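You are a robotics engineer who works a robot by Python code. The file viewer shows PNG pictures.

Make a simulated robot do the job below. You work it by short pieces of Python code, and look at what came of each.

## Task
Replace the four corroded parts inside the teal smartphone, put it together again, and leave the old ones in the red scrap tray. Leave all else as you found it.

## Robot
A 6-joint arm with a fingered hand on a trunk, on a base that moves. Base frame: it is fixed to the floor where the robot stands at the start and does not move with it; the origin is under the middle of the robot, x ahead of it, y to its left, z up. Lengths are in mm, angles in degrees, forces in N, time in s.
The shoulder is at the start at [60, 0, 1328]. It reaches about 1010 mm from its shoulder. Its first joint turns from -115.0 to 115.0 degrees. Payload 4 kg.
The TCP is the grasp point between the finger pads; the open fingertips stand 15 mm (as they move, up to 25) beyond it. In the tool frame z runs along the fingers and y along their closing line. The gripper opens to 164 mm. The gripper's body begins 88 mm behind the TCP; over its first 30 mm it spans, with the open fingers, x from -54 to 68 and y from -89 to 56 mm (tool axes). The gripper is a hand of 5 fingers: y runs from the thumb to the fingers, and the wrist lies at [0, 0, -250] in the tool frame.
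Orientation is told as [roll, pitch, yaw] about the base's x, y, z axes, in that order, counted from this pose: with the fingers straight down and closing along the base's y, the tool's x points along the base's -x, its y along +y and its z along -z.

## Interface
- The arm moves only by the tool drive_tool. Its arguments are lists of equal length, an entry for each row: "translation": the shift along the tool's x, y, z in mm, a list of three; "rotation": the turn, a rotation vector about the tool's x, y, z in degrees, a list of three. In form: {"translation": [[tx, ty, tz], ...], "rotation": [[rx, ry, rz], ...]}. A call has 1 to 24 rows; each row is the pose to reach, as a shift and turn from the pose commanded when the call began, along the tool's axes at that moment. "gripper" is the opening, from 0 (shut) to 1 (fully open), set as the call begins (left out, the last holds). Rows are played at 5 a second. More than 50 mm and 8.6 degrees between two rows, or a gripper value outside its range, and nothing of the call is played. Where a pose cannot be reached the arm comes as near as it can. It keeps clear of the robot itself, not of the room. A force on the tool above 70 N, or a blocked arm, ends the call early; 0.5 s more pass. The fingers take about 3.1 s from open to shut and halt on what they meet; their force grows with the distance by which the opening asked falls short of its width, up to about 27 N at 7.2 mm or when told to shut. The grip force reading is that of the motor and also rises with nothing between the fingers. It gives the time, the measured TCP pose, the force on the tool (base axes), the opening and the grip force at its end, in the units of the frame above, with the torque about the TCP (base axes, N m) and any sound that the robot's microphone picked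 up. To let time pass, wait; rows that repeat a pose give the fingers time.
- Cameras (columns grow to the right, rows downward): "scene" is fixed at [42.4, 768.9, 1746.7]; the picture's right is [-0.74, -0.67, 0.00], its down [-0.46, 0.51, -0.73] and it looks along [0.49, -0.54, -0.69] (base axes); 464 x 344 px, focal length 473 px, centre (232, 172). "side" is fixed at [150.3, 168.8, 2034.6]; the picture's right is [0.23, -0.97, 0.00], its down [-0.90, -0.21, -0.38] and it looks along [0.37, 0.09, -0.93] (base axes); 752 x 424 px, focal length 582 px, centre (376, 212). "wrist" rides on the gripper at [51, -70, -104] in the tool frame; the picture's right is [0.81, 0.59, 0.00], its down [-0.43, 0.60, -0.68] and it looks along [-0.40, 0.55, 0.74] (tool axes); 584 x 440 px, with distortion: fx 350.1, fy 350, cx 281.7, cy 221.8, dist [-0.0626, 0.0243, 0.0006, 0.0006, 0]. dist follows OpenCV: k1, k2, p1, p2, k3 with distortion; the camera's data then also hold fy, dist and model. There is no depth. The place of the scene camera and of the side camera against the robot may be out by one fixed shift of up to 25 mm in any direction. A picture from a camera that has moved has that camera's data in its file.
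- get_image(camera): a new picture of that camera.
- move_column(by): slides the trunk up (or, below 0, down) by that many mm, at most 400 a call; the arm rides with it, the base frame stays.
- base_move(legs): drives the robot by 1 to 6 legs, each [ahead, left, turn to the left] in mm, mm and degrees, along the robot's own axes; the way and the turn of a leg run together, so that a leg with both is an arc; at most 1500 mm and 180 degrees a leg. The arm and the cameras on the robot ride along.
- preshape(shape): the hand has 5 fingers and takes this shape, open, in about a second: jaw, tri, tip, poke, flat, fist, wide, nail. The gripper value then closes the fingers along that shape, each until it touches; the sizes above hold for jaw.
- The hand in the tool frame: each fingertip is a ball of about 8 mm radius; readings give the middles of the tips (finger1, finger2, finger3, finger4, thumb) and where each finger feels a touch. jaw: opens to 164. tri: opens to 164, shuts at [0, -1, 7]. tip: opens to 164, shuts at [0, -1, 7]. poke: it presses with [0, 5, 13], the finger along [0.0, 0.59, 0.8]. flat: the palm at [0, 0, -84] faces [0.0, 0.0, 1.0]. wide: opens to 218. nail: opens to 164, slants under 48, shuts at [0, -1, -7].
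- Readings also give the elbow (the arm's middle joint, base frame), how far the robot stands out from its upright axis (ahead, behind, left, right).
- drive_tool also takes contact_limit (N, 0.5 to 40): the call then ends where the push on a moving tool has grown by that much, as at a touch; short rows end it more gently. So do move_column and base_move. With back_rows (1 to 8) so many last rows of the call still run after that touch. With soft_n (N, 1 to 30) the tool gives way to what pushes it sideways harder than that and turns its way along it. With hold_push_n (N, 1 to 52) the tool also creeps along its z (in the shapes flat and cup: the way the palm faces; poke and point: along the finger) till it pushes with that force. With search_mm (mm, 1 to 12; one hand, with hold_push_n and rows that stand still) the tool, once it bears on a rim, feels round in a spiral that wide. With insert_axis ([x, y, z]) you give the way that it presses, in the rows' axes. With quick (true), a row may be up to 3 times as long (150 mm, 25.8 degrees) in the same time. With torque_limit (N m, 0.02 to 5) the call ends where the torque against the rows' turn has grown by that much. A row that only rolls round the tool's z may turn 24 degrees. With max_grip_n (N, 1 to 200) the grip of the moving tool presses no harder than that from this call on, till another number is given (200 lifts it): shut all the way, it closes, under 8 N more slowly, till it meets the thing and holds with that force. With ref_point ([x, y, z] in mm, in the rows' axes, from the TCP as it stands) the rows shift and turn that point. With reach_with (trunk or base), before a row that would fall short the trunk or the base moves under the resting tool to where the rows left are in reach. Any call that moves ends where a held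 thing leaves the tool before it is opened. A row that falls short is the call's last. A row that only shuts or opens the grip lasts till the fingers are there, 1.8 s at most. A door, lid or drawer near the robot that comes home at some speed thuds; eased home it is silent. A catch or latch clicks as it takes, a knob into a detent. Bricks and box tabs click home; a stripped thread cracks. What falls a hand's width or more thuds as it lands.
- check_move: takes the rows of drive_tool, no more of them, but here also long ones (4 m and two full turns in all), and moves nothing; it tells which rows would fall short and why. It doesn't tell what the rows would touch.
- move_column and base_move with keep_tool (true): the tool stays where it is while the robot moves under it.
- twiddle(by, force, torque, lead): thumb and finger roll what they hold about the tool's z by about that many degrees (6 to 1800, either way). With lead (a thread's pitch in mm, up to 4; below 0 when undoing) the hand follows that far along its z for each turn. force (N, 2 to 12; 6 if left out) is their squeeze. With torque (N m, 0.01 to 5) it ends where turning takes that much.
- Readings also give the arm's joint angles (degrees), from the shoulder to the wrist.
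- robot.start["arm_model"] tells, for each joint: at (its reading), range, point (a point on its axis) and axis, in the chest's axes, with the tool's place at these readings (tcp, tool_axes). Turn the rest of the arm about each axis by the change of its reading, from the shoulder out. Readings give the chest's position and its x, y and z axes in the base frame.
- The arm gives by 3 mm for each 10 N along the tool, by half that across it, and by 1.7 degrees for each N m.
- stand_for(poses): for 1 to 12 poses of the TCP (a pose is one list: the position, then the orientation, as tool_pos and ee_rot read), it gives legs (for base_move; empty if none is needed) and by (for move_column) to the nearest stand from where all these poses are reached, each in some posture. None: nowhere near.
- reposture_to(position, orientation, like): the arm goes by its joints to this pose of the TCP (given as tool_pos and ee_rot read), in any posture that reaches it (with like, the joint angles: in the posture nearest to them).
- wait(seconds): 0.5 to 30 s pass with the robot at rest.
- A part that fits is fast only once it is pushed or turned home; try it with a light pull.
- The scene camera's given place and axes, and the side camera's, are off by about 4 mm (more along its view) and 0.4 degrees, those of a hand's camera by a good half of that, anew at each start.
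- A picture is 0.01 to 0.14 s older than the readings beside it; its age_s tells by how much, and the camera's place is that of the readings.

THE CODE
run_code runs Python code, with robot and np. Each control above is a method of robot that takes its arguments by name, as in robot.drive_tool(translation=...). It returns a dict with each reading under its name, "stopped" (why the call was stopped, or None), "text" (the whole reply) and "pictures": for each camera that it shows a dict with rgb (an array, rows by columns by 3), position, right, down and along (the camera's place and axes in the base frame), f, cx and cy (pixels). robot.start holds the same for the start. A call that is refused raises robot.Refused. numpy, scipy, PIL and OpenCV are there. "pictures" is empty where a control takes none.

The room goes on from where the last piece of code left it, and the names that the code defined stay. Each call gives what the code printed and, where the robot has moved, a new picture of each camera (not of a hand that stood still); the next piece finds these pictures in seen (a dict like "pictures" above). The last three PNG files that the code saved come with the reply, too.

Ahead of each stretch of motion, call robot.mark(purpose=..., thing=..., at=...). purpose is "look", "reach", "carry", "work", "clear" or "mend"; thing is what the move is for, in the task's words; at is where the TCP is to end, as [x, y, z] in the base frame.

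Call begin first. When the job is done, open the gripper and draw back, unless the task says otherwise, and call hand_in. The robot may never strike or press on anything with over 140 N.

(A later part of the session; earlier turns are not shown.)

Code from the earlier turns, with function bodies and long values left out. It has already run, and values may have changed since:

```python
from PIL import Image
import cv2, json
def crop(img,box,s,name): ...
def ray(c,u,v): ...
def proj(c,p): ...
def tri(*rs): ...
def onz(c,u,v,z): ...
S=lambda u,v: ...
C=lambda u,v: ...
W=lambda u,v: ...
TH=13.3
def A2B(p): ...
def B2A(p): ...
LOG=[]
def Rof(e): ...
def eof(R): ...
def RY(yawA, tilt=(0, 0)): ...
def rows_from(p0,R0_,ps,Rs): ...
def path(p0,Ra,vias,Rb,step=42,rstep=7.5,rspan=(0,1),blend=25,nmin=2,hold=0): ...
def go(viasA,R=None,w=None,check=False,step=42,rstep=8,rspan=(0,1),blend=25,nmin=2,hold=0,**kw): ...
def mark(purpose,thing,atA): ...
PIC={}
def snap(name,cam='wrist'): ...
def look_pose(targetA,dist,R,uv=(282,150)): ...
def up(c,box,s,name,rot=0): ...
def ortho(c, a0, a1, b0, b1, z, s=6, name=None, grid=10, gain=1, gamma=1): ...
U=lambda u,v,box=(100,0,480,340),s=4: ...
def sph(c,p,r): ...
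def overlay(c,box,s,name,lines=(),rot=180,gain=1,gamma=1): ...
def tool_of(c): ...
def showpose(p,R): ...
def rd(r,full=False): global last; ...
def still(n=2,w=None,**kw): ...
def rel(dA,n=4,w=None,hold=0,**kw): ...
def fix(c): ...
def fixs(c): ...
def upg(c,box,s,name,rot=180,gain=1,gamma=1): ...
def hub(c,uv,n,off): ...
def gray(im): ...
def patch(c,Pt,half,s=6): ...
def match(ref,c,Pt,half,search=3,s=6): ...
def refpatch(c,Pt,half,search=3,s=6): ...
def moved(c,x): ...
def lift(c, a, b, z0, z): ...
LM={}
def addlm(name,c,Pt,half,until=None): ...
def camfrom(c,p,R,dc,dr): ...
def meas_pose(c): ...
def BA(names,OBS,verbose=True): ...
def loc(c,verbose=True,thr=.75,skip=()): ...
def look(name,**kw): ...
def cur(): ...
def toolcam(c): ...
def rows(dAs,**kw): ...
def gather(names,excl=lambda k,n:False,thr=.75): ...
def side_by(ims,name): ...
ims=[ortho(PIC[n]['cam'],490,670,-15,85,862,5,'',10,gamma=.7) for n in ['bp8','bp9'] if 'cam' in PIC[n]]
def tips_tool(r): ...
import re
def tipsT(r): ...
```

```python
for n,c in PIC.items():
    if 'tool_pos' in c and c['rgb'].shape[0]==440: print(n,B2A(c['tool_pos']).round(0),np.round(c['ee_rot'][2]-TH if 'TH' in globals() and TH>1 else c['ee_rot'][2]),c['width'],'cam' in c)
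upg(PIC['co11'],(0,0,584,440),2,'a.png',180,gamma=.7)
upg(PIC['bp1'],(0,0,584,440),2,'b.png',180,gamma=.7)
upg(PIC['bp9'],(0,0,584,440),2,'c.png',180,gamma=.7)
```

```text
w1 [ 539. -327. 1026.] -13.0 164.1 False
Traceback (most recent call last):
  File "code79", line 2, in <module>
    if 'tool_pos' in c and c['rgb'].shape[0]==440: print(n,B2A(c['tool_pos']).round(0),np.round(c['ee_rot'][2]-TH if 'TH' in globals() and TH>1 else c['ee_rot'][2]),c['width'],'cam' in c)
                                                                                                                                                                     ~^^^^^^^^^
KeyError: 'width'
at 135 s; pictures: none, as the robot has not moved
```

```python
for n,c in PIC.items():
    if 'tool_pos' in c and c['rgb'].shape[0]==440: print(n,B2A(c['tool_pos']).round(0),np.round(c['ee_rot'][2]-13.3),c.get('width'),'cam' in c)
upg(PIC['co11'],(0,0,584,440),2,'a.png',180,gamma=.7)
upg(PIC['bp1'],(0,0,584,440),2,'b.png',180,gamma=.7)
upg(PIC['bp9'],(0,0,584,440),2,'c.png',180,gamma=.7)
```

```text
w1 [ 539. -327. 1026.] -13.0 164.1 False
w0 [ 401. -306. 1025.] -13.0 None False
card1 [ 798.   56. 1050.] -56.0 163.8 False
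card2 [ 786.  250. 1004.] -56.0 163.8 False
ph1 [581.  48. 925.] 0.0 99.3 True
ph2 [579.  44. 883.] -0.0 99.4 True
cov_pre [580.  43. 867.] 0.0 99.6 True
cov_grip [581.  42. 868.] 0.0 86.9 True
cov_lift [580.  42. 878.] 0.0 69.4 False
cov_pre2 [579.  42. 869.] -0.0 100.4 False
cov_grip2 [579.  41. 868.] -0.0 84.6 False
cov_grip3 [580.  40. 871.] -0.0 82.3 False
cov_grip4 [579.  41. 870.] -0.0 78.0 True
cov_pull0 [579.  41. 870.] -0.0 77.9 False
cov_pull1 [578.  41. 875.] -0.0 77.9 True
cov_carry [567. -71. 871.] -0.0 77.7 True
cov_down [566. -69. 862.] -0.0 78.4 True
cov_rel [566. -69. 862.] -0.0 96.2 True
pl1 [567.  39. 898.] 0.0 94.6 True
pl2 [633.  35. 895.] -90.0 48.3 True
pl3 [633.  32. 886.] -90.0 50.6 True
pl4 [634.  32. 880.] -90.0 48.8 True
pl5 [632.  33. 878.] -90.0 41.1 True
pl6 [632.  34. 884.] -90.0 26.1 False
pl7 [632.  34. 884.] -90.0 26.1 True
_ [668. 287. 880.] -90.0 39.6 True
pl8 [632.  33. 881.] -90.0 62.8 True
pl9 [634.  35. 881.] -90.0 36.3 True
pl10 [631.  34. 887.] -90.0 36.2 True
pl11 [616. 140. 872.] -86.0 36.1 True
pl12 [616. 141. 864.] -86.0 55.7 True
co1 [568.  49. 884.] 0.0 82.8 True
co2 [567.  49. 878.] -0.0 83.0 True
co3 [567.  50. 881.] -0.0 56.7 True
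co4 [567.  50. 881.] -0.0 56.7 True
co5 [567.  54. 869.] 0.0 116.2 True
co6 [568.  56. 873.] -0.0 116.2 True
co7 [568.  57. 873.] -0.0 68.5 True
co8 [566.  57. 876.] 0.0 64.8 True
co9 [567.  56. 879.] -0.0 55.1 True
co10 [567.  59. 878.] -0.0 55.2 True
co11 [568.  58. 880.] -0.0 55.3 True
co12 [ 566. -162.  870.] -0.0 55.2 True
co13 [ 565. -164.  894.] -0.0 100.0 True
bp1 [522.  33. 890.] -90.0 32.7 True
bp2 [522.  35. 879.] -90.0 32.7 True
bp3 [521.  35. 879.] -90.0 6.9 True
bp4 [521.  35. 879.] -90.0 6.9 True
bp5 [522.  35. 889.] -90.0 156.4 True
bp6 [514.  36. 862.] -90.0 41.2 True
bp7 [516.  36. 864.] -90.0 41.2 True
bp8 [516.  36. 864.] -90.0 28.9 True
bp9 [515.  35. 877.] -90.0 28.5 True
bp10 [665. 289. 857.] -90.0 28.1 True
bp11 [668. 288. 849.] -90.0 28.1 True
bp12 [668. 287. 880.] -90.0 39.6 True
at 135 s; pictures: a.png, b.png, c.png
```

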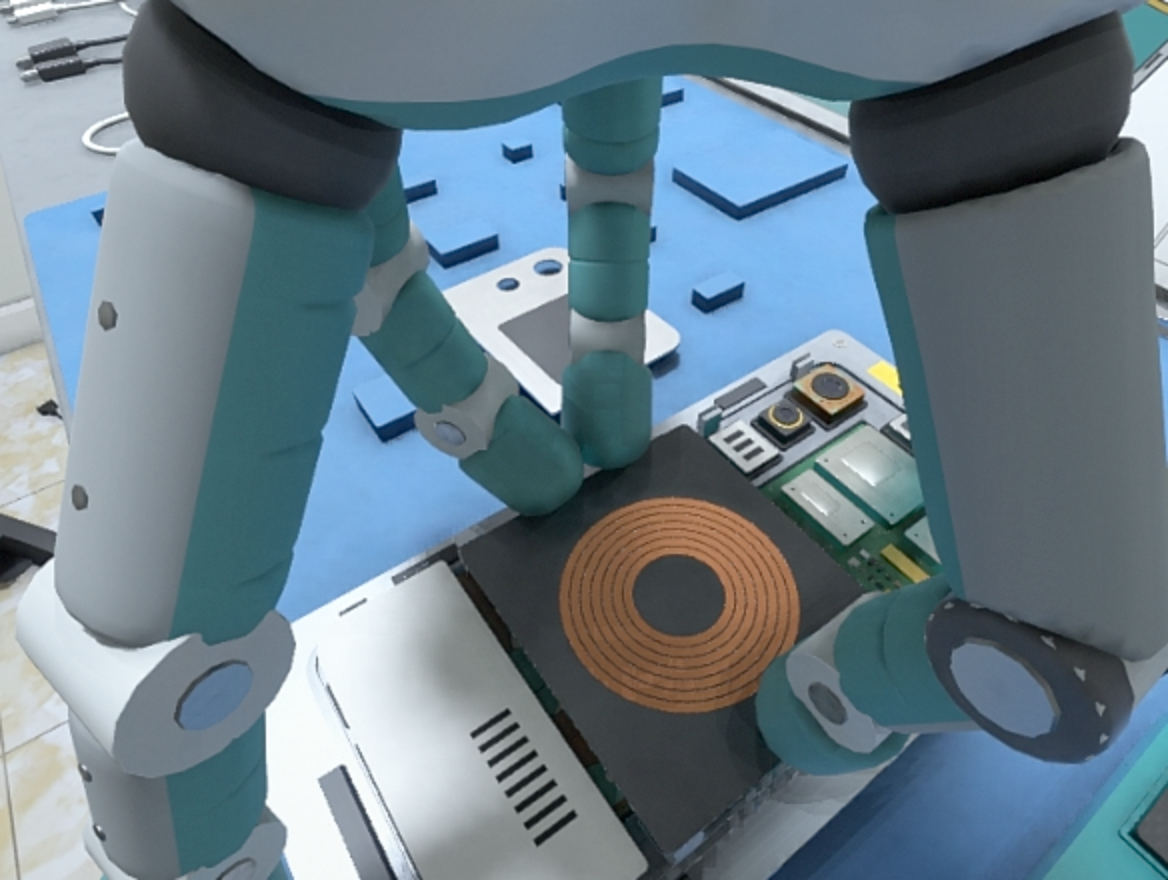

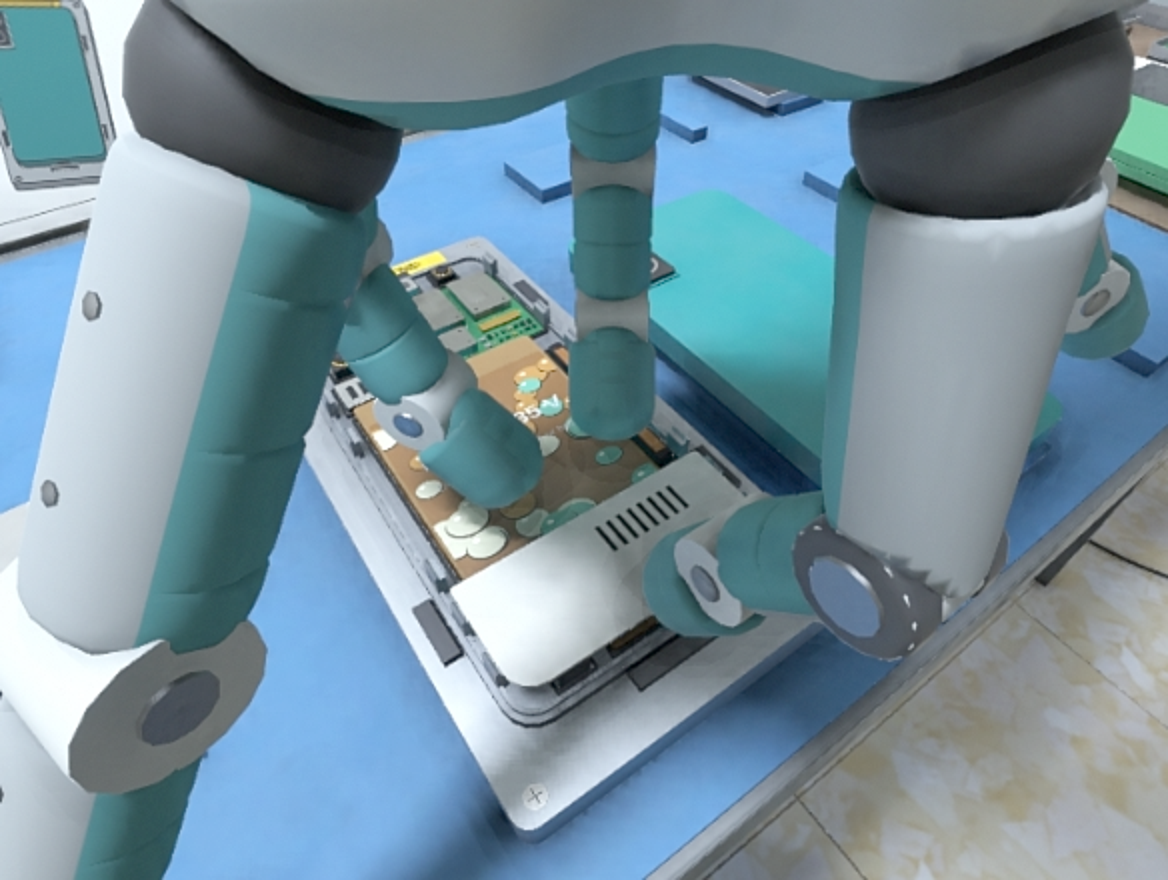

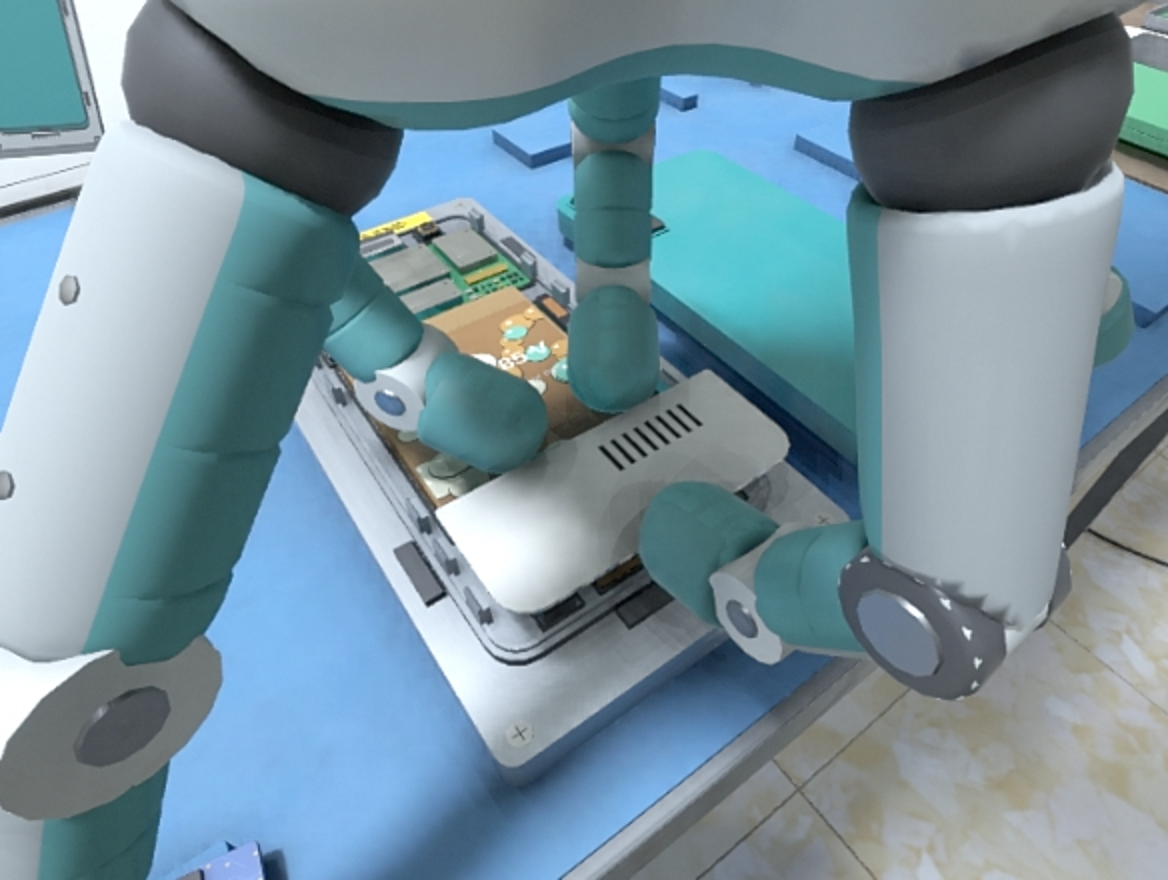

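```python
def raw180(c,box,s,name,gamma=.7):
    im=np.ascontiguousarray(c['rgb'][::-1,::-1]); im=(255*(im/255.)**gamma).astype(np.uint8)
    I=Image.fromarray(im).crop(box); I=I.resize((int(I.width*s),int(I.height*s)),Image.BICUBIC)
    if name: I.save(name)
    return I
raw180(PIC['co11'],(330,160,460,260),8,'a.png',.8)
raw180(PIC['bp5'],(140,100,420,340),4,'b.png',.8)
raw180(PIC['co13'],(0,0,584,440),2,'c.png',.8)
```

```text
at 135 s; pictures: a.png, b.png, c.png
```

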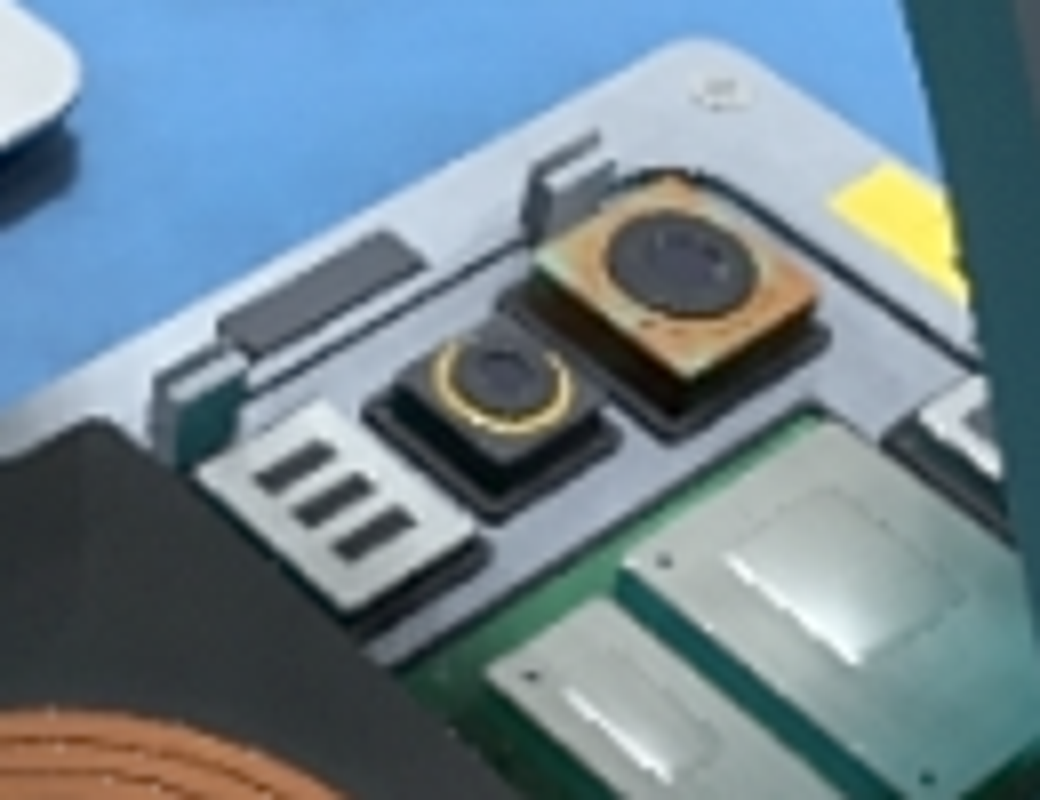

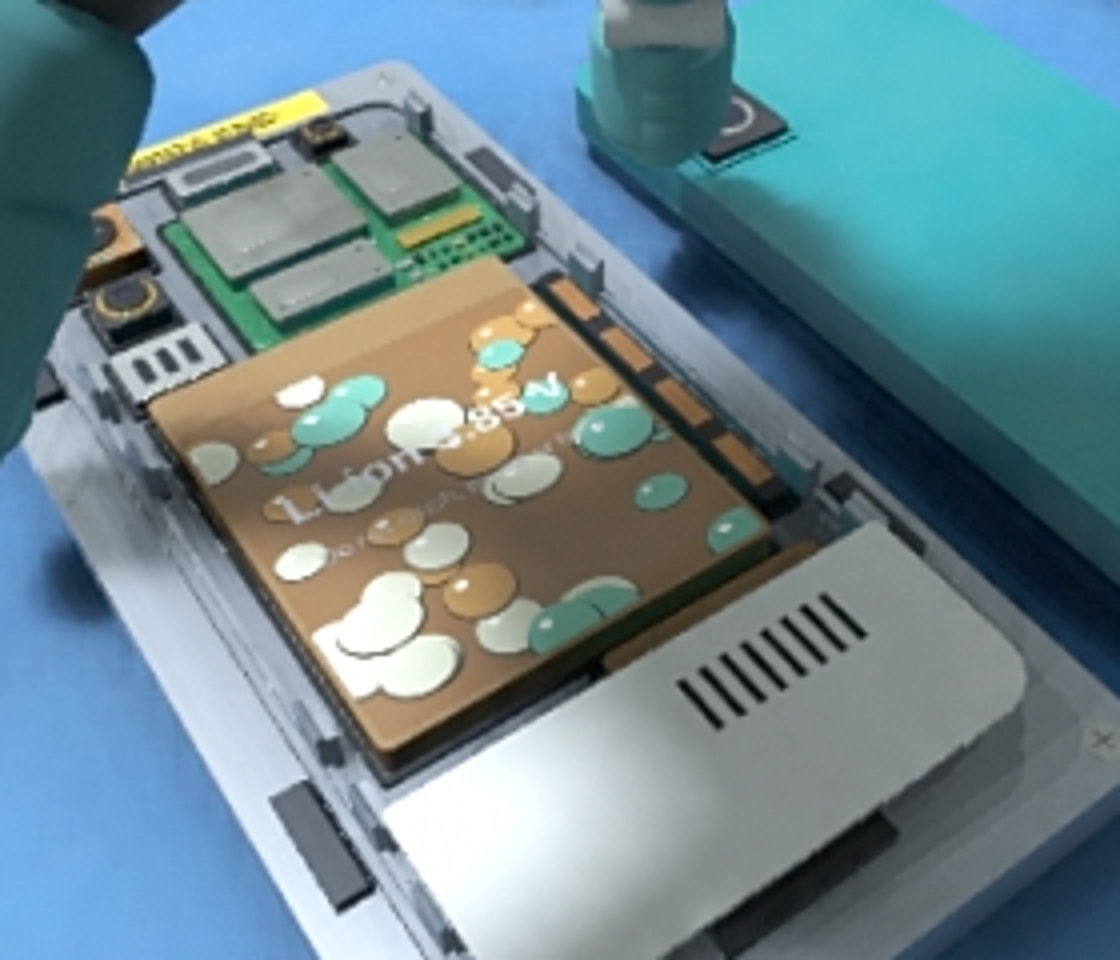

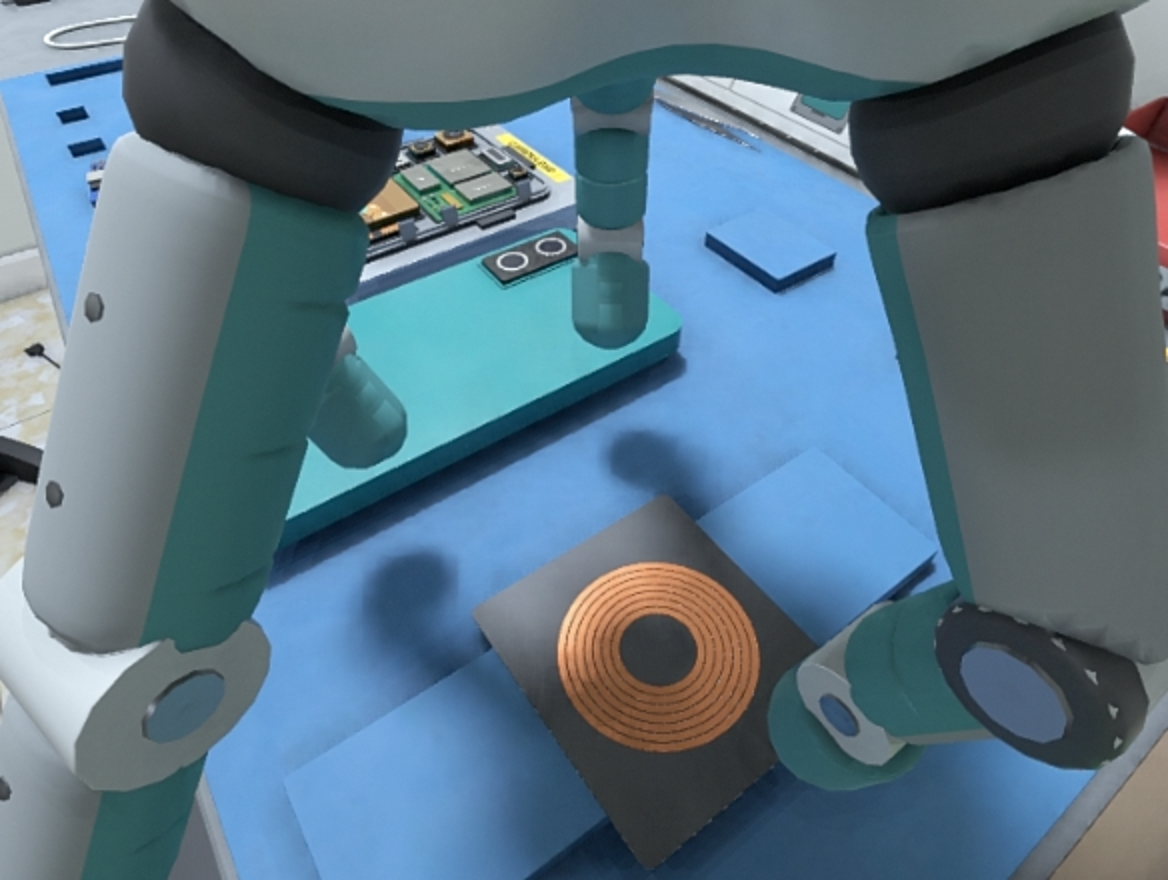

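```python
for n in ['sim','shA','shB','shC','cam2','gold','bl1','bl2','bl3']: print(n,LM[n]['P'].round(1))
mark('reach','corroded battery',(572.5,37.7,892))
rd(robot.preshape(shape='tri'))
go([(640,215,905),(572.5,60,902),(572.5,37.7,892)],RY(-90),w=67,step=30,max_grip_n=10)
c=look('ba1')
ortho(c['cam'],495,660,-10,80,862.5,7,'a.png',gamma=.7)
```

```text
sim [608.2  57.7 862.6]
shA [620.6  42.8 862.6]
shB [610.7  24.9 862.6]
shC [620.2  15.5 863. ]
cam2 [622.7  57.9 863.8]
gold [614.   16.9 860.4]
bl1 [548.9  57.3 863.5]
bl2 [562.2  60.4 863.5]
bl3 [581.4  19.3 863.5]
t 135.4 A [667.72 287.2  879.78] rot [  0.02   0.37 -89.66] read [667.92 287.35 880.  ] F [-0.54  0.33  0.1 ] M [-0.01 -0.01  0.  ] w 158.6 g 0.2 []
t 138.5 A [572.07  38.21 893.87] rot [ -0.44  -0.19 -90.05] read [572.04  38.23 893.6 ] F [0.26 0.66 0.2 ] M [ 0.01  0.01 -0.03] w 66.2 g 0.1 []
LOC A [572.07  38.21 893.87] rot [ -0.44  -0.19 -90.05] corr [0.26 0.11 0.02] n 12 rms px 0.50 ['txt2', 'clampL1', 'clampL2', 'clampN2', 'shB', 'shA', 'gold', 'shC', 'clampNL1', 'bl1', 'bl2', 'bl3']
at 138 s; pictures: scene, wrist, side, a.png
```

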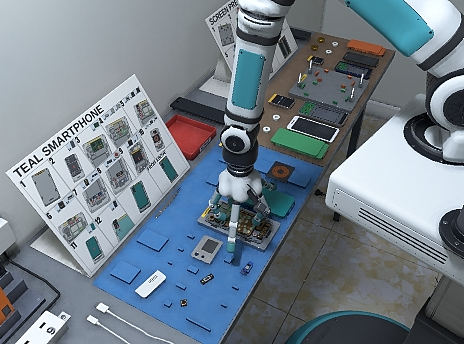

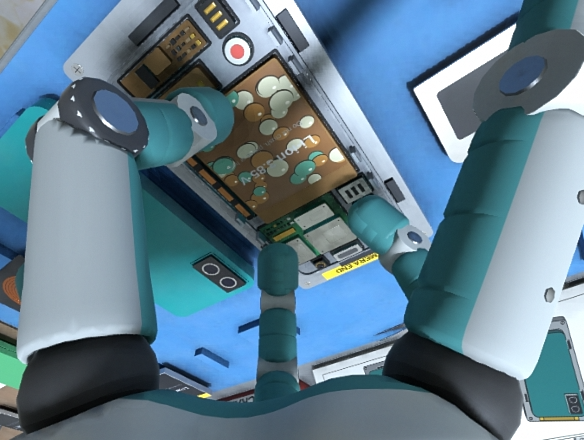

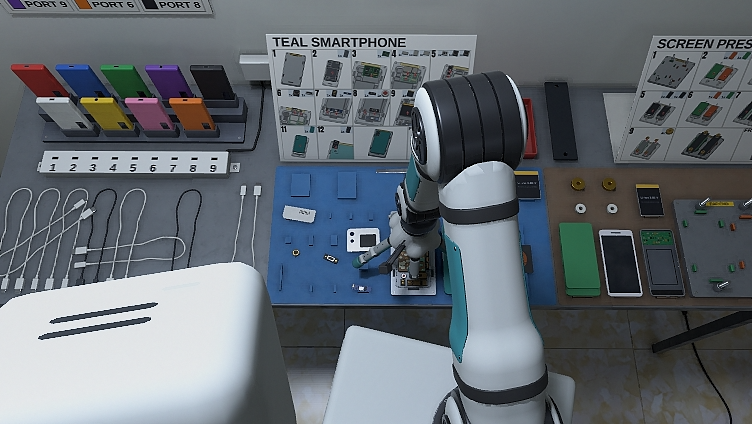

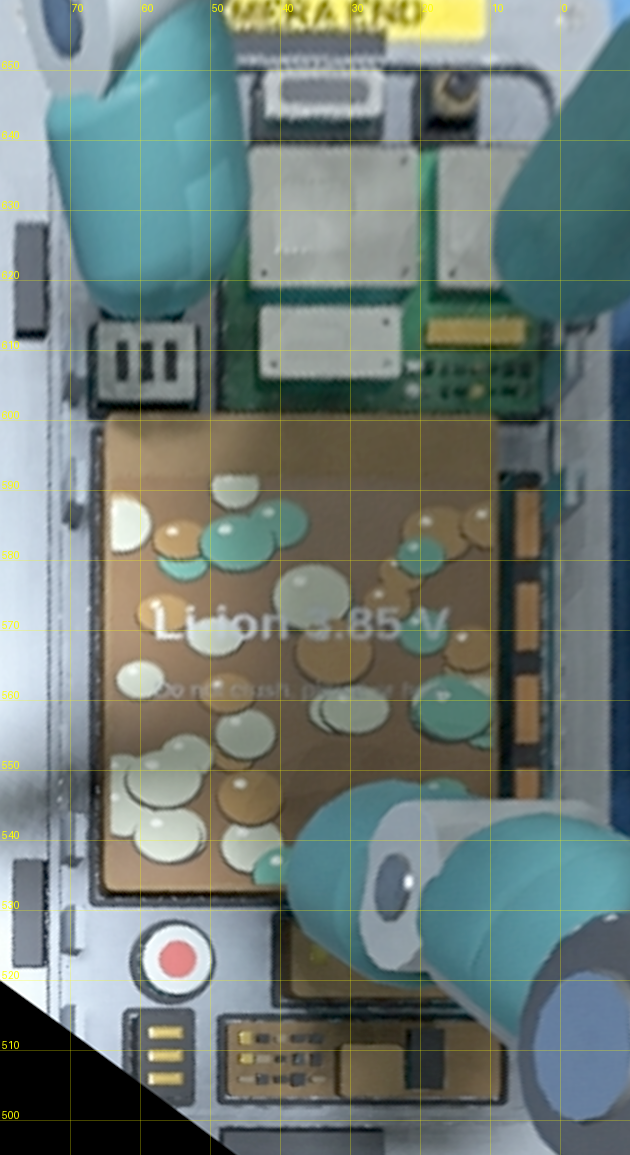

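```python
mark('reach','corroded battery',(566.5,51.3,885))
go([(566.5,51.3,886)],RY(0),w=70,rstep=8.3)
c=look('ba2')
ortho(c['cam'],495,660,-10,80,863,7,'a.png',gamma=.7)
def ncc(x,y):
    x=x.astype(float).mean(2) if x.ndim==3 else x; y=y.astype(float).mean(2) if y.ndim==3 else y
    x=cv2.GaussianBlur(x,(0,0),1.2)-cv2.GaussianBlur(x,(0,0),8); y=cv2.GaussianBlur(y,(0,0),1.2)-cv2.GaussianBlur(y,(0,0),8)
    return float((x*y).sum()/np.sqrt((x*x).sum()*(y*y).sum()))
def sweep(c1,c2,a0,a1,b0,b1,z0,z1):
    zs=np.arange(z0,z1,.1); v=[ncc(ortho(c1,a0,a1,b0,b1,z,5),ortho(c2,a0,a1,b0,b1,z,5)) for z in zs]
    i=int(np.argmax(v)); return round(zs[i],2),round(v[i],2)
c1=PIC['ba1']['cam'];c2=c['cam']
for nm,box in dict(t1=(567,574,40,60),t2=(558,565,44,60),bl=(578,590,36,56),bl2=(536,556,44,62),sim=(603,613,53,65),sh=(605,617,24,44),motor=(518,528,49,60),jack=(504,514,52,60),cb=(504,513,33,46),spk=(518,528,30,39)).items(): print(nm,sweep(c1,c2,*box,857,867))
```

```text
t 141.8 A [567.59  50.37 885.37] rot [-0.09 -0.16 -0.06] read [568.03  49.97 885.1 ] F [ 0.36  0.22 -0.2 ] M [0.   0.01 0.  ] w 70.0 g 0.1 []
LOC A [567.59  50.37 885.37] rot [-0.09 -0.16 -0.06] corr [-0.72  0.13  0.17] n 15 rms px 0.25 ['scFL', 'labL', 'scNL', 'clampN1', 's5b', 'scFL0', 'sim', 'shB', 'shA', 'shA2', 'cam2', 'gold', 'shC', 'scNL9', 'clampNL1']
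t1 (np.float64(863.8), 0.96)
t2 (np.float64(863.8), 0.97)
bl (np.float64(863.7), 0.95)
bl2 (np.float64(863.8), 0.95)
sim (np.float64(860.8), 0.97)
sh (np.float64(862.6), 0.91)
motor (np.float64(861.4), 0.81)
jack (np.float64(862.4), 0.82)
cb (np.float64(860.9), 0.54)
spk (np.float64(864.9), 0.32)
at 142 s; pictures: scene, wrist, side, a.png
```

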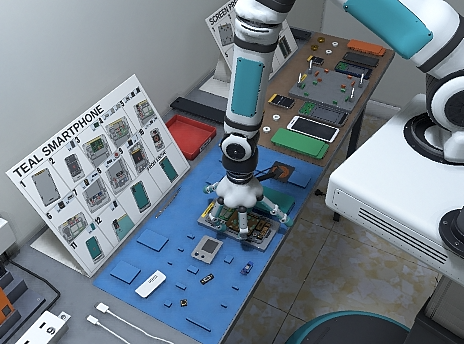

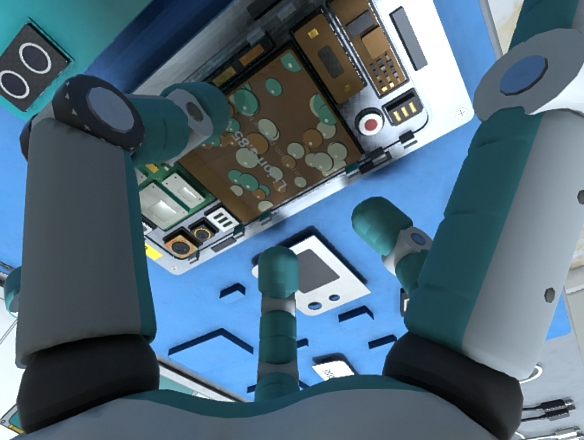

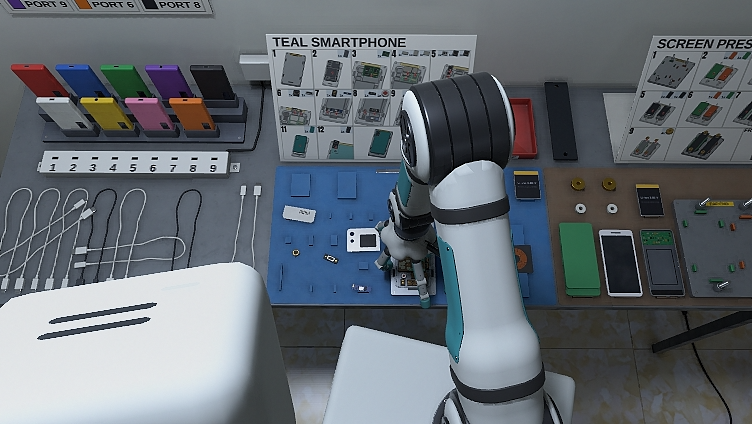

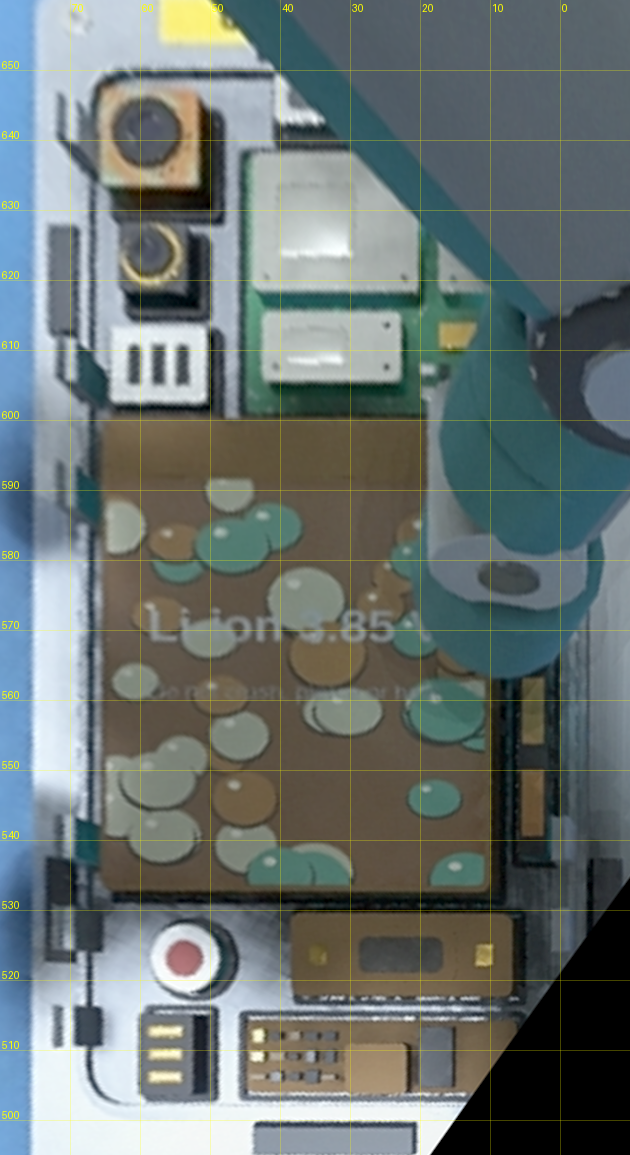

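```python
LMold={k:dict(v) for k,v in LM.items()}
cb2=PIC['ba2']['cam']; cb1=PIC['ba1']['cam']
addlm('sim',cb1,lift(cb1,608.3,59.2,862.5,860.8),5)
addlm('motor',cb1,lift(cb1,523,54.8,862.5,861.4),4)
addlm('jack',cb1,lift(cb1,509.3,56.5,862.5,862.4),4.5)
addlm('bt1',cb1,lift(cb1,570.5,54,862.5,863.8),5)
addlm('bt2',cb1,lift(cb1,575,36,862.5,863.8),6)
addlm('bt3',cb1,lift(cb1,559,17,862.5,863.8),6)
addlm('bt4',cb1,lift(cb1,584,45,862.5,863.8),6)
addlm('shB2',cb1,lift(cb1,611,40,862.5,862.6),5)
addlm('cbL',cb1,lift(cb1,509,40,862.5,860.9),5)
names=['ba1','ba2','bp5','bp9','bp1','bp8','co11','co6','co9','co1','pl10','ph2','ph1','pl1']
def excl(k,n):
    if n in('motor','jack','cbL') and k not in('ba1','ba2'): return True
    if n[:2] in('bt','bl') and k[:2] not in('ba','bp'): return True
    if n in('sim','shB','shA','shA2','cam2','gold','shC','shB2') and k[:2] not in('ba','bp','co'): return True
    return False
OBS=gather(names,excl,.8)
for k in names: print(k,[o[1] for o in OBS if o[0]==k])
dcn,drn,POS,LP=BA(names,OBS)
```

```text
ba1 ['clampL1', 'clampL2', 'clampN2', 'sim', 'shA', 'gold', 'shC', 'clampNL1', 'bl1', 'bl2', 'bl3', 'motor', 'bt1', 'bt2', 'bt3', 'bt4', 'shB2', 'cbL']
ba2 ['scFL', 'scNL', 'clampN1', 's5b', 'scFL0', 'sim', 'shB', 'shA', 'shA2', 'cam2', 'gold', 'shC', 'scNL9', 'motor', 'bt1', 'bt2', 'bt3', 'bt4', 'shB2']
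bp5 ['scNL', 'sim', 'gold', 'scNL9', 'clampNL1', 'clampNL2', 'bl2', 'bl3', 'scFR9', 'clampR', 'bt1', 'bt2', 'bt3', 'bt4', 'shB2']
bp9 ['scNL', 'scNL9', 'clampNL1', 'clampNL2', 'bl3', 'clampR']
bp1 ['scNL', 'gold', 'scNL9', 'clampNL1', 'clampNL2', 'bl1', 'bl2', 'bl3', 'scFR9', 'clampR']
bp8 ['scNL', 'shA', 'scNL9', 'clampNL1', 'clampNL2', 'bl3', 'clampR', 'bt2']
co11 ['scFL', 'clampN1', 's5b', 'scFL0', 'sim', 'shB', 'shA', 'shA2', 'cam2', 'gold', 'shC', 'shB2']
co6 ['scFL', 'scNL', 'clampN1', 's5b', 'scFL0', 'sim', 'shB', 'shA', 'shA2', 'cam2', 'gold', 'shC', 'scNL9', 'shB2']
co9 ['scFL', 'clampN1', 's5b', 'scFL0', 'sim', 'shB', 'shA', 'shA2', 'cam2', 'gold', 'shB2']
co1 ['scFL', 'labL', 'clampN1', 's5b', 'scFL0', 'sim', 'shB', 'shA', 'shA2', 'cam2', 'gold', 'shC', 'shB2']
pl10 ['scFL', 'labL', 'clampL1', 'clampL2', 'R1']
ph2 ['m4']
ph1 ['scNL', 'm4', 'scNL9']
pl1 ['scFL', 'labL', 'txt', 'scNL', 'clampN1', 'clampN2', 'm4', 's5b', 'scFL0', 'scNL9']
dc [ 3.48 -1.83 -4.79] dr [ 0.09 -0.01  0.  ] rms px 0.0757064829860768
ba1 [571.82  38.23 893.54] [ 0.01  0.13 -0.32] [ 0.    0.01 -0.  ]
ba2 [567.6   50.41 885.44] [-0.71  0.16  0.25] [ 0.01 -0.01 -0.02]
bp5 [522.08  34.9  888.27] [-0.04  0.33 -0.17] [-0.01 -0.    0.03]
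bp9 [515.16  35.44 876.74] [-0.04 -0.03 -0.25] [ 0.    0.01 -0.01]
bp1 [523.08  33.29 889.84] [0.18 0.15 0.1 ] [ 0. -0.  0.]
bp8 [515.88  35.33 865.06] [ 0.34 -0.3   0.39] [ 0.01 -0.   -0.04]
co11 [568.23  57.74 880.83] [-0.34 -0.34  0.33] [-0.01 -0.    0.02]
co6 [567.59  55.89 873.1 ] [ 0.01 -0.74 -0.43] [-0.01 -0.01  0.06]
co9 [567.38  56.86 878.53] [-0.48 -0.15  0.52] [-0.    0.    0.01]
co1 [567.59  48.13 885.04] [ 0.09 -0.41 -0.26] [-0.01  0.01 -0.04]
pl10 [631.59  34.09 887.26] [-0.09 -0.23  0.05] [-0. -0.  0.]
ph2 [579.92  43.22 883.48] [0.35 0.09 0.26] [ 0.01 -0.   -0.01]
ph1 [580.99  49.27 924.9 ] [ 0.39  0.53 -0.5 ] [-0.   -0.   -0.01]
pl1 [567.42  39.   899.23] [0.25 0.51 0.45] [ 0.02 -0.    0.01]
scFL [665.88  75.18 855.14] [-0.64  0.13  0.22]
labL [668.15  61.65 855.01] [-0.39  0.13 -0.1 ]
txt [666.97  46.48 854.93] [-0.42  0.27 -0.07]
clampL1 [631.62  75.94 857.45] [-0.3   0.01 -0.12]
clampL2 [617.08  75.83 856.27] [-0.01 -0.11 -0.79]
R1 [695.77 -54.35 848.43] [-0.28  0.53 -0.19]
scNL [489.66  75.98 855.01] [-0.14  0.22 -0.11]
clampN1 [496.54  46.33 857.32] [ 0.05  0.25 -0.26]
clampN2 [496.43  23.62 856.55] [-0.06  0.54 -1.03]
m4 [586.24 127.61 847.68] [ 0.28  1.18 -1.27]
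s5b [654.67 121.35 848.13] [-0.49  0.05 -0.11]
scFL0 [665.18  75.12 855.18] [-0.66  0.05  0.24]
sim [609.1   59.   860.95] [-0.5   0.2   0.15]
shB [610.74  25.25 862.49] [-0.01  0.35 -0.13]
shA [619.9   42.86 863.1 ] [-0.69  0.07  0.49]
shA2 [620.33  22.63 862.57] [-0.01  0.4  -0.23]
cam2 [622.52  58.2  863.66] [-0.19  0.28 -0.1 ]
gold [613.65  17.17 860.59] [-0.3   0.31  0.16]
shC [620.31  15.96 862.66] [ 0.1   0.47 -0.35]
scNL9 [489.67  75.6  855.02] [-0.09  0.22 -0.14]
clampNL1 [537.36  75.53 857.38] [ 0.04  0.18 -0.08]
clampNL2 [523.79  75.52 856.47] [ 0.37  0.1  -0.97]
bl1 [548.54  57.67 863.77] [-0.37  0.34  0.31]
bl2 [561.95  60.69 863.7 ] [-0.26  0.32  0.2 ]
bl3 [581.03  19.73 863.8 ] [-0.36  0.41  0.26]
scFR9 [665.61  -4.9  855.64] [ 0.1   0.53 -0.1 ]
clampR [624.21  -4.13 858.62] [-1.15  1.01  0.97]
motor [523.22  54.83 861.45] [0.04 0.33 0.05]
bt1 [569.71  54.57 863.72] [-0.14  0.21 -0.08]
bt2 [574.15  36.83 863.75] [-0.17  0.3  -0.05]
bt3 [558.31  18.09 863.75] [-0.15  0.39 -0.05]
bt4 [583.06  45.65 863.69] [-0.18  0.21 -0.11]
shB2 [610.51  40.23 862.66] [-0.41  0.2   0.06]
cbL [509.17  39.78 860.87] [ 0.07  0.38 -0.03]
at 142 s; pictures: none, as the robot has not moved
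```

```python
dc,dr=dcn,drn
for n,P in LP.items(): LM[n]['P']=P
for n in ['clampR','m4','scFR','txt2']: LM.pop(n,None)
for k in names:
    c=PIC[k]; c['p'],c['R']=POS[k]; c['cam']=camfrom(c,*POS[k],dc,dr)
cb2=PIC['ba2']['cam']; cb1=PIC['ba1']['cam']
def prof(c,z,a=None,b=None,rng=None,s=10,wid=2):
    # brightness profile across an edge; returns positions of strongest gradients
    if a is not None: im=ortho(c,a-wid,a+wid,rng[0],rng[1],z,s).astype(float).mean(0); x=rng[1]-(np.arange(len(im))+.5)/s
    else: im=ortho(c,rng[0],rng[1],b-wid,b+wid,z,s).astype(float).mean(1); x=rng[1]-(np.arange(len(im))+.5)/s
    g=np.linalg.norm(np.gradient(im,axis=0),axis=1)*s; sg=np.sign(np.gradient(im.mean(1)))
    pk=[i for i in range(1,len(g)-1) if g[i]>=g[i-1] and g[i]>g[i+1] and g[i]>.25*g.max()]
    return [(round(float(x[i]),2),int(-g[i]*sg[i])) for i in pk]
for nm,c in (('ba1',cb1),('ba2',cb2)):
    print(nm,'left',prof(c,863.75,a=575,rng=(61,70)),prof(c,863.75,a=596,rng=(61,70)))
    print(nm,'right',prof(c,863.75,a=552,rng=(5,14)),prof(c,863.75,a=538,rng=(5,12)))
    print(nm,'near',prof(c,863.75,b=58,rng=(528,535)),prof(c,863.75,b=25,rng=(528,535)))
    print(nm,'far',prof(c,863.75,b=58,rng=(596,604)),prof(c,863.75,b=30,rng=(596,604)))
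side_by([ortho(cb1,498,540,-5,75,861,10,'',5,gamma=.7),],'a.png')
side_by([ortho(cb2,498,540,-5,75,861,10,'',5,gamma=.7),],'b.png')
```

```text
ba1 left [(67.65, 363), (66.85, -111), (66.25, 114), (65.45, -296)] [(67.55, 247), (65.35, -182)]
ba1 right [(10.05, 98), (7.75, -40)] [(11.25, -6), (10.15, -9), (9.35, -6), (9.05, -6), (8.75, -4), (7.95, -7), (7.15, -8), (6.35, -4), (6.05, -5), (5.65, -4), (5.25, -6)]
ba1 near [(532.45, 394), (531.35, -176), (530.05, -434), (528.25, 193)] [(529.05, -34)]
ba1 far [(601.65, 196), (599.85, -134)] [(599.55, -92)]
ba2 left [(68.25, 107), (67.25, 285), (66.25, -251), (65.25, 171)] [(68.45, 52), (67.05, 142), (66.05, -39), (65.15, -40)]
ba2 right [(9.95, 131), (7.75, -52), (7.05, 62), (6.35, -67)] [(9.95, 140), (7.75, -76), (7.05, 79)]
ba2 near [(532.55, 114), (530.55, -157)] [(532.45, 135), (530.15, 48), (529.45, -173)]
ba2 far [(601.75, 386), (600.55, -97)] [(603.75, -24), (602.75, -23), (599.55, -91)]
at 142 s; pictures: a.png, b.png
```

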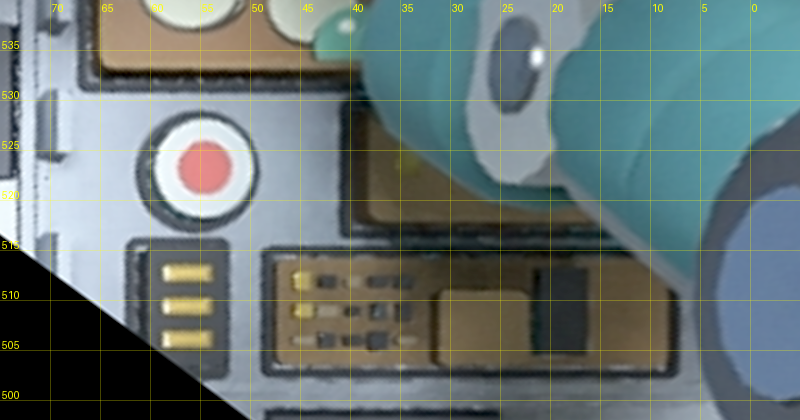

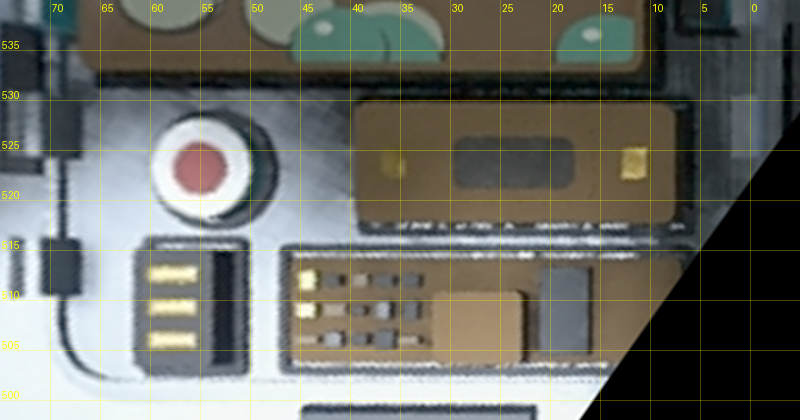

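```python
for n in ['bl1','bl2','bl3']: LM.pop(n,None)
go([(566.0,51.4,878.3)],RY(0),step=2.5,nmin=3,contact_limit=2.5)
c=look('ba3')
print(last['text'])
```

```text
t 142.8 A [565.62  51.66 878.77] rot [-0.13 -0.2  -0.13] read [564.93  51.21 878.7 ] F [-0.41 -0.01 -0.3 ] M [-0.01  0.02  0.02] w 70.0 g 0.0 []
LOC A [565.62  51.66 878.77] rot [-0.13 -0.2  -0.12] corr [0.75 0.15 0.17] n 17 rms px 0.09 ['scFL', 'scNL', 'clampN1', 's5b', 'scFL0', 'sim', 'shB', 'shA', 'shA2', 'cam2', 'gold', 'scNL9', 'motor', 'bt1', 'bt2', 'bt4', 'shB2']
time: 142.8
tool_pos: [538.0, 179.8, 878.7]
ee_rot: [-0.1, -0.2, 13.2]
force: [-0.4, -0.1, -0.3]
moment: [-0.02, 0.02, 0.02]
width: 70.0
grasp_force: 0.0
shape: tri
fingertips: [[113.1, -36.5, -11.7], [25.6, 34.4, 7.0], [-24.6, 35.5, 7.0], [-112.7, -36.6, -10.6], [0.2, -42.7, 6.4]]
joint angles: [-26.5, 49.4, 0.0, 124.6, -1.1, 5.7, -75.6]
elbow: [464.6, 141.5, 1527.1]
joints allow a turn about the tool's z of: [250.0, -100.0]
trunk travel left (down, up): [-856.0, 134.0]
robot x, y, heading: [142.5, 12.3, 0.3]
stands out: [528.0, 336.0, 308.0, 308.0]
chest position: [142.5, 13.4, 1327.2]
chest axes: [[1.0, 0.0012, -0.0013], [-0.0012, 1.0, -0.0017], [0.0013, 0.0017, 1.0]]
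at 143 s; pictures: scene, wrist, side
```

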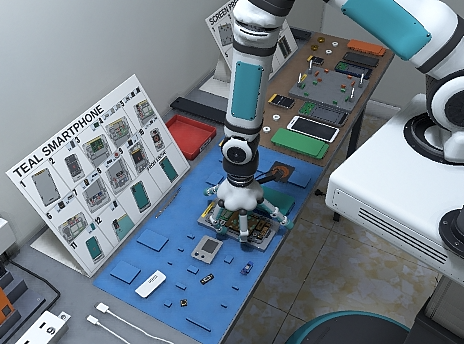

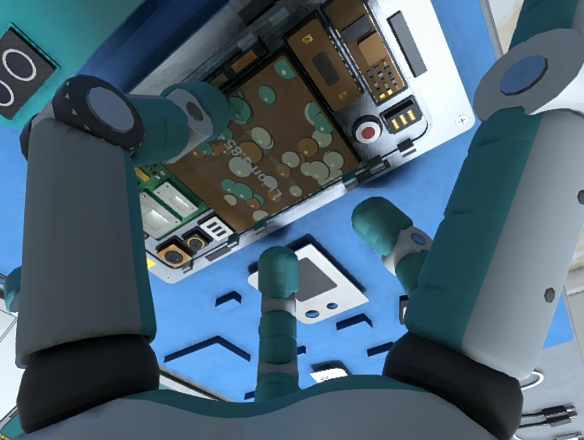

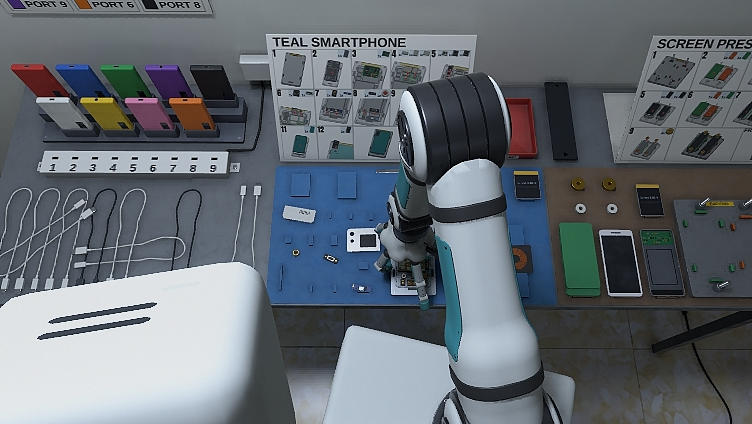

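```python
rel((0.3,-0.2,-0.7),n=2,contact_limit=2)
c=look('ba4')
```

```text
t 143.4 A [565.78  51.94 877.78] rot [-0.11 -0.19 -0.1 ] read [564.97  51.82 877.5 ] F [-0.31 -0.03  0.6 ] M [ 0.   -0.03 -0.02] w 70.0 g 0.1 []
LOC A [565.78  51.94 877.78] rot [-0.11 -0.19 -0.1 ] corr [ 0.58 -0.46 -0.43] n 17 rms px 0.08 ['scFL', 'scNL', 'clampN1', 's5b', 'scFL0', 'sim', 'shB', 'shA', 'shA2', 'cam2', 'gold', 'scNL9', 'motor', 'bt1', 'bt2', 'bt4', 'shB2']
at 143 s; pictures: scene, wrist, side
```

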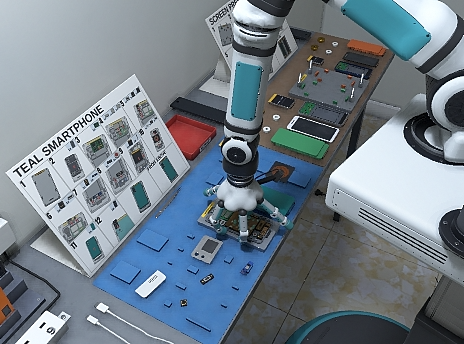

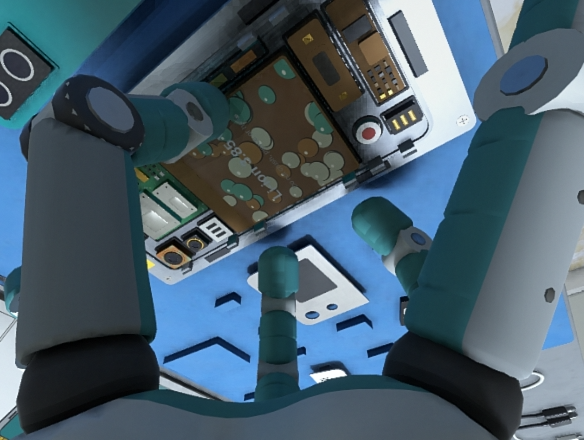

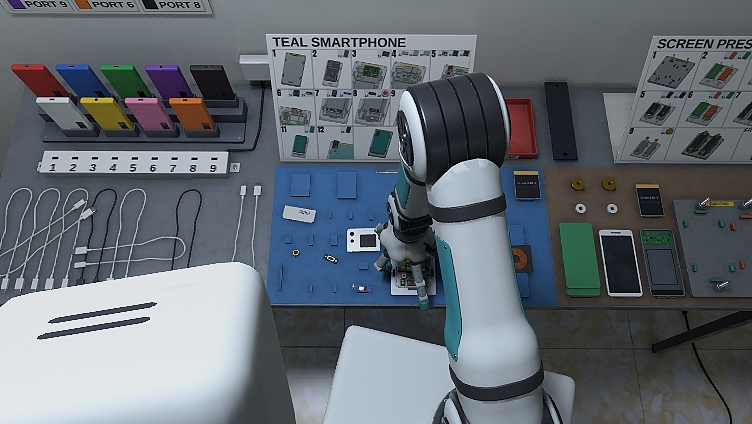

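```python
r=still(3,w=18,max_grip_n=8)
print(last['fingertips'])
c=look('ba5')
ortho(c['cam'],520,615,-10,90,863.75,7,'a.png',gamma=.7)
```

```text
t 145.3 A [565.97  49.54 877.78] rot [-0.22 -0.17 -0.11] read [564.77  49.2  877.6 ] F [ 0.55 -5.06  1.8 ] M [-0.12 -0.03  0.02] w 44.5 g 8.0 ['mean force: [0.71, -2.19, 1.11]', 'touch: [-, -, [-15.1, 15.4, 14.3], -, [-0.6, -40.1, 15.7]]']
[[98.3, -32.0, 1.3], [10.9, 14.5, 2.9], [-12.4, 19.8, 5.5], [-98.1, -32.7, 0.1], [0.5, -37.7, 7.0]]
LOC A [565.97  49.54 877.78] rot [-0.22 -0.17 -0.11] corr [ 0.88 -0.12  0.31] n 15 rms px 0.22 ['scFL', 'clampN1', 'clampN2', 's5b', 'scFL0', 'sim', 'shB', 'shA', 'cam2', 'clampNL1', 'motor', 'bt1', 'bt2', 'bt4', 'shB2']
at 145 s; pictures: scene, wrist, side, a.png
```

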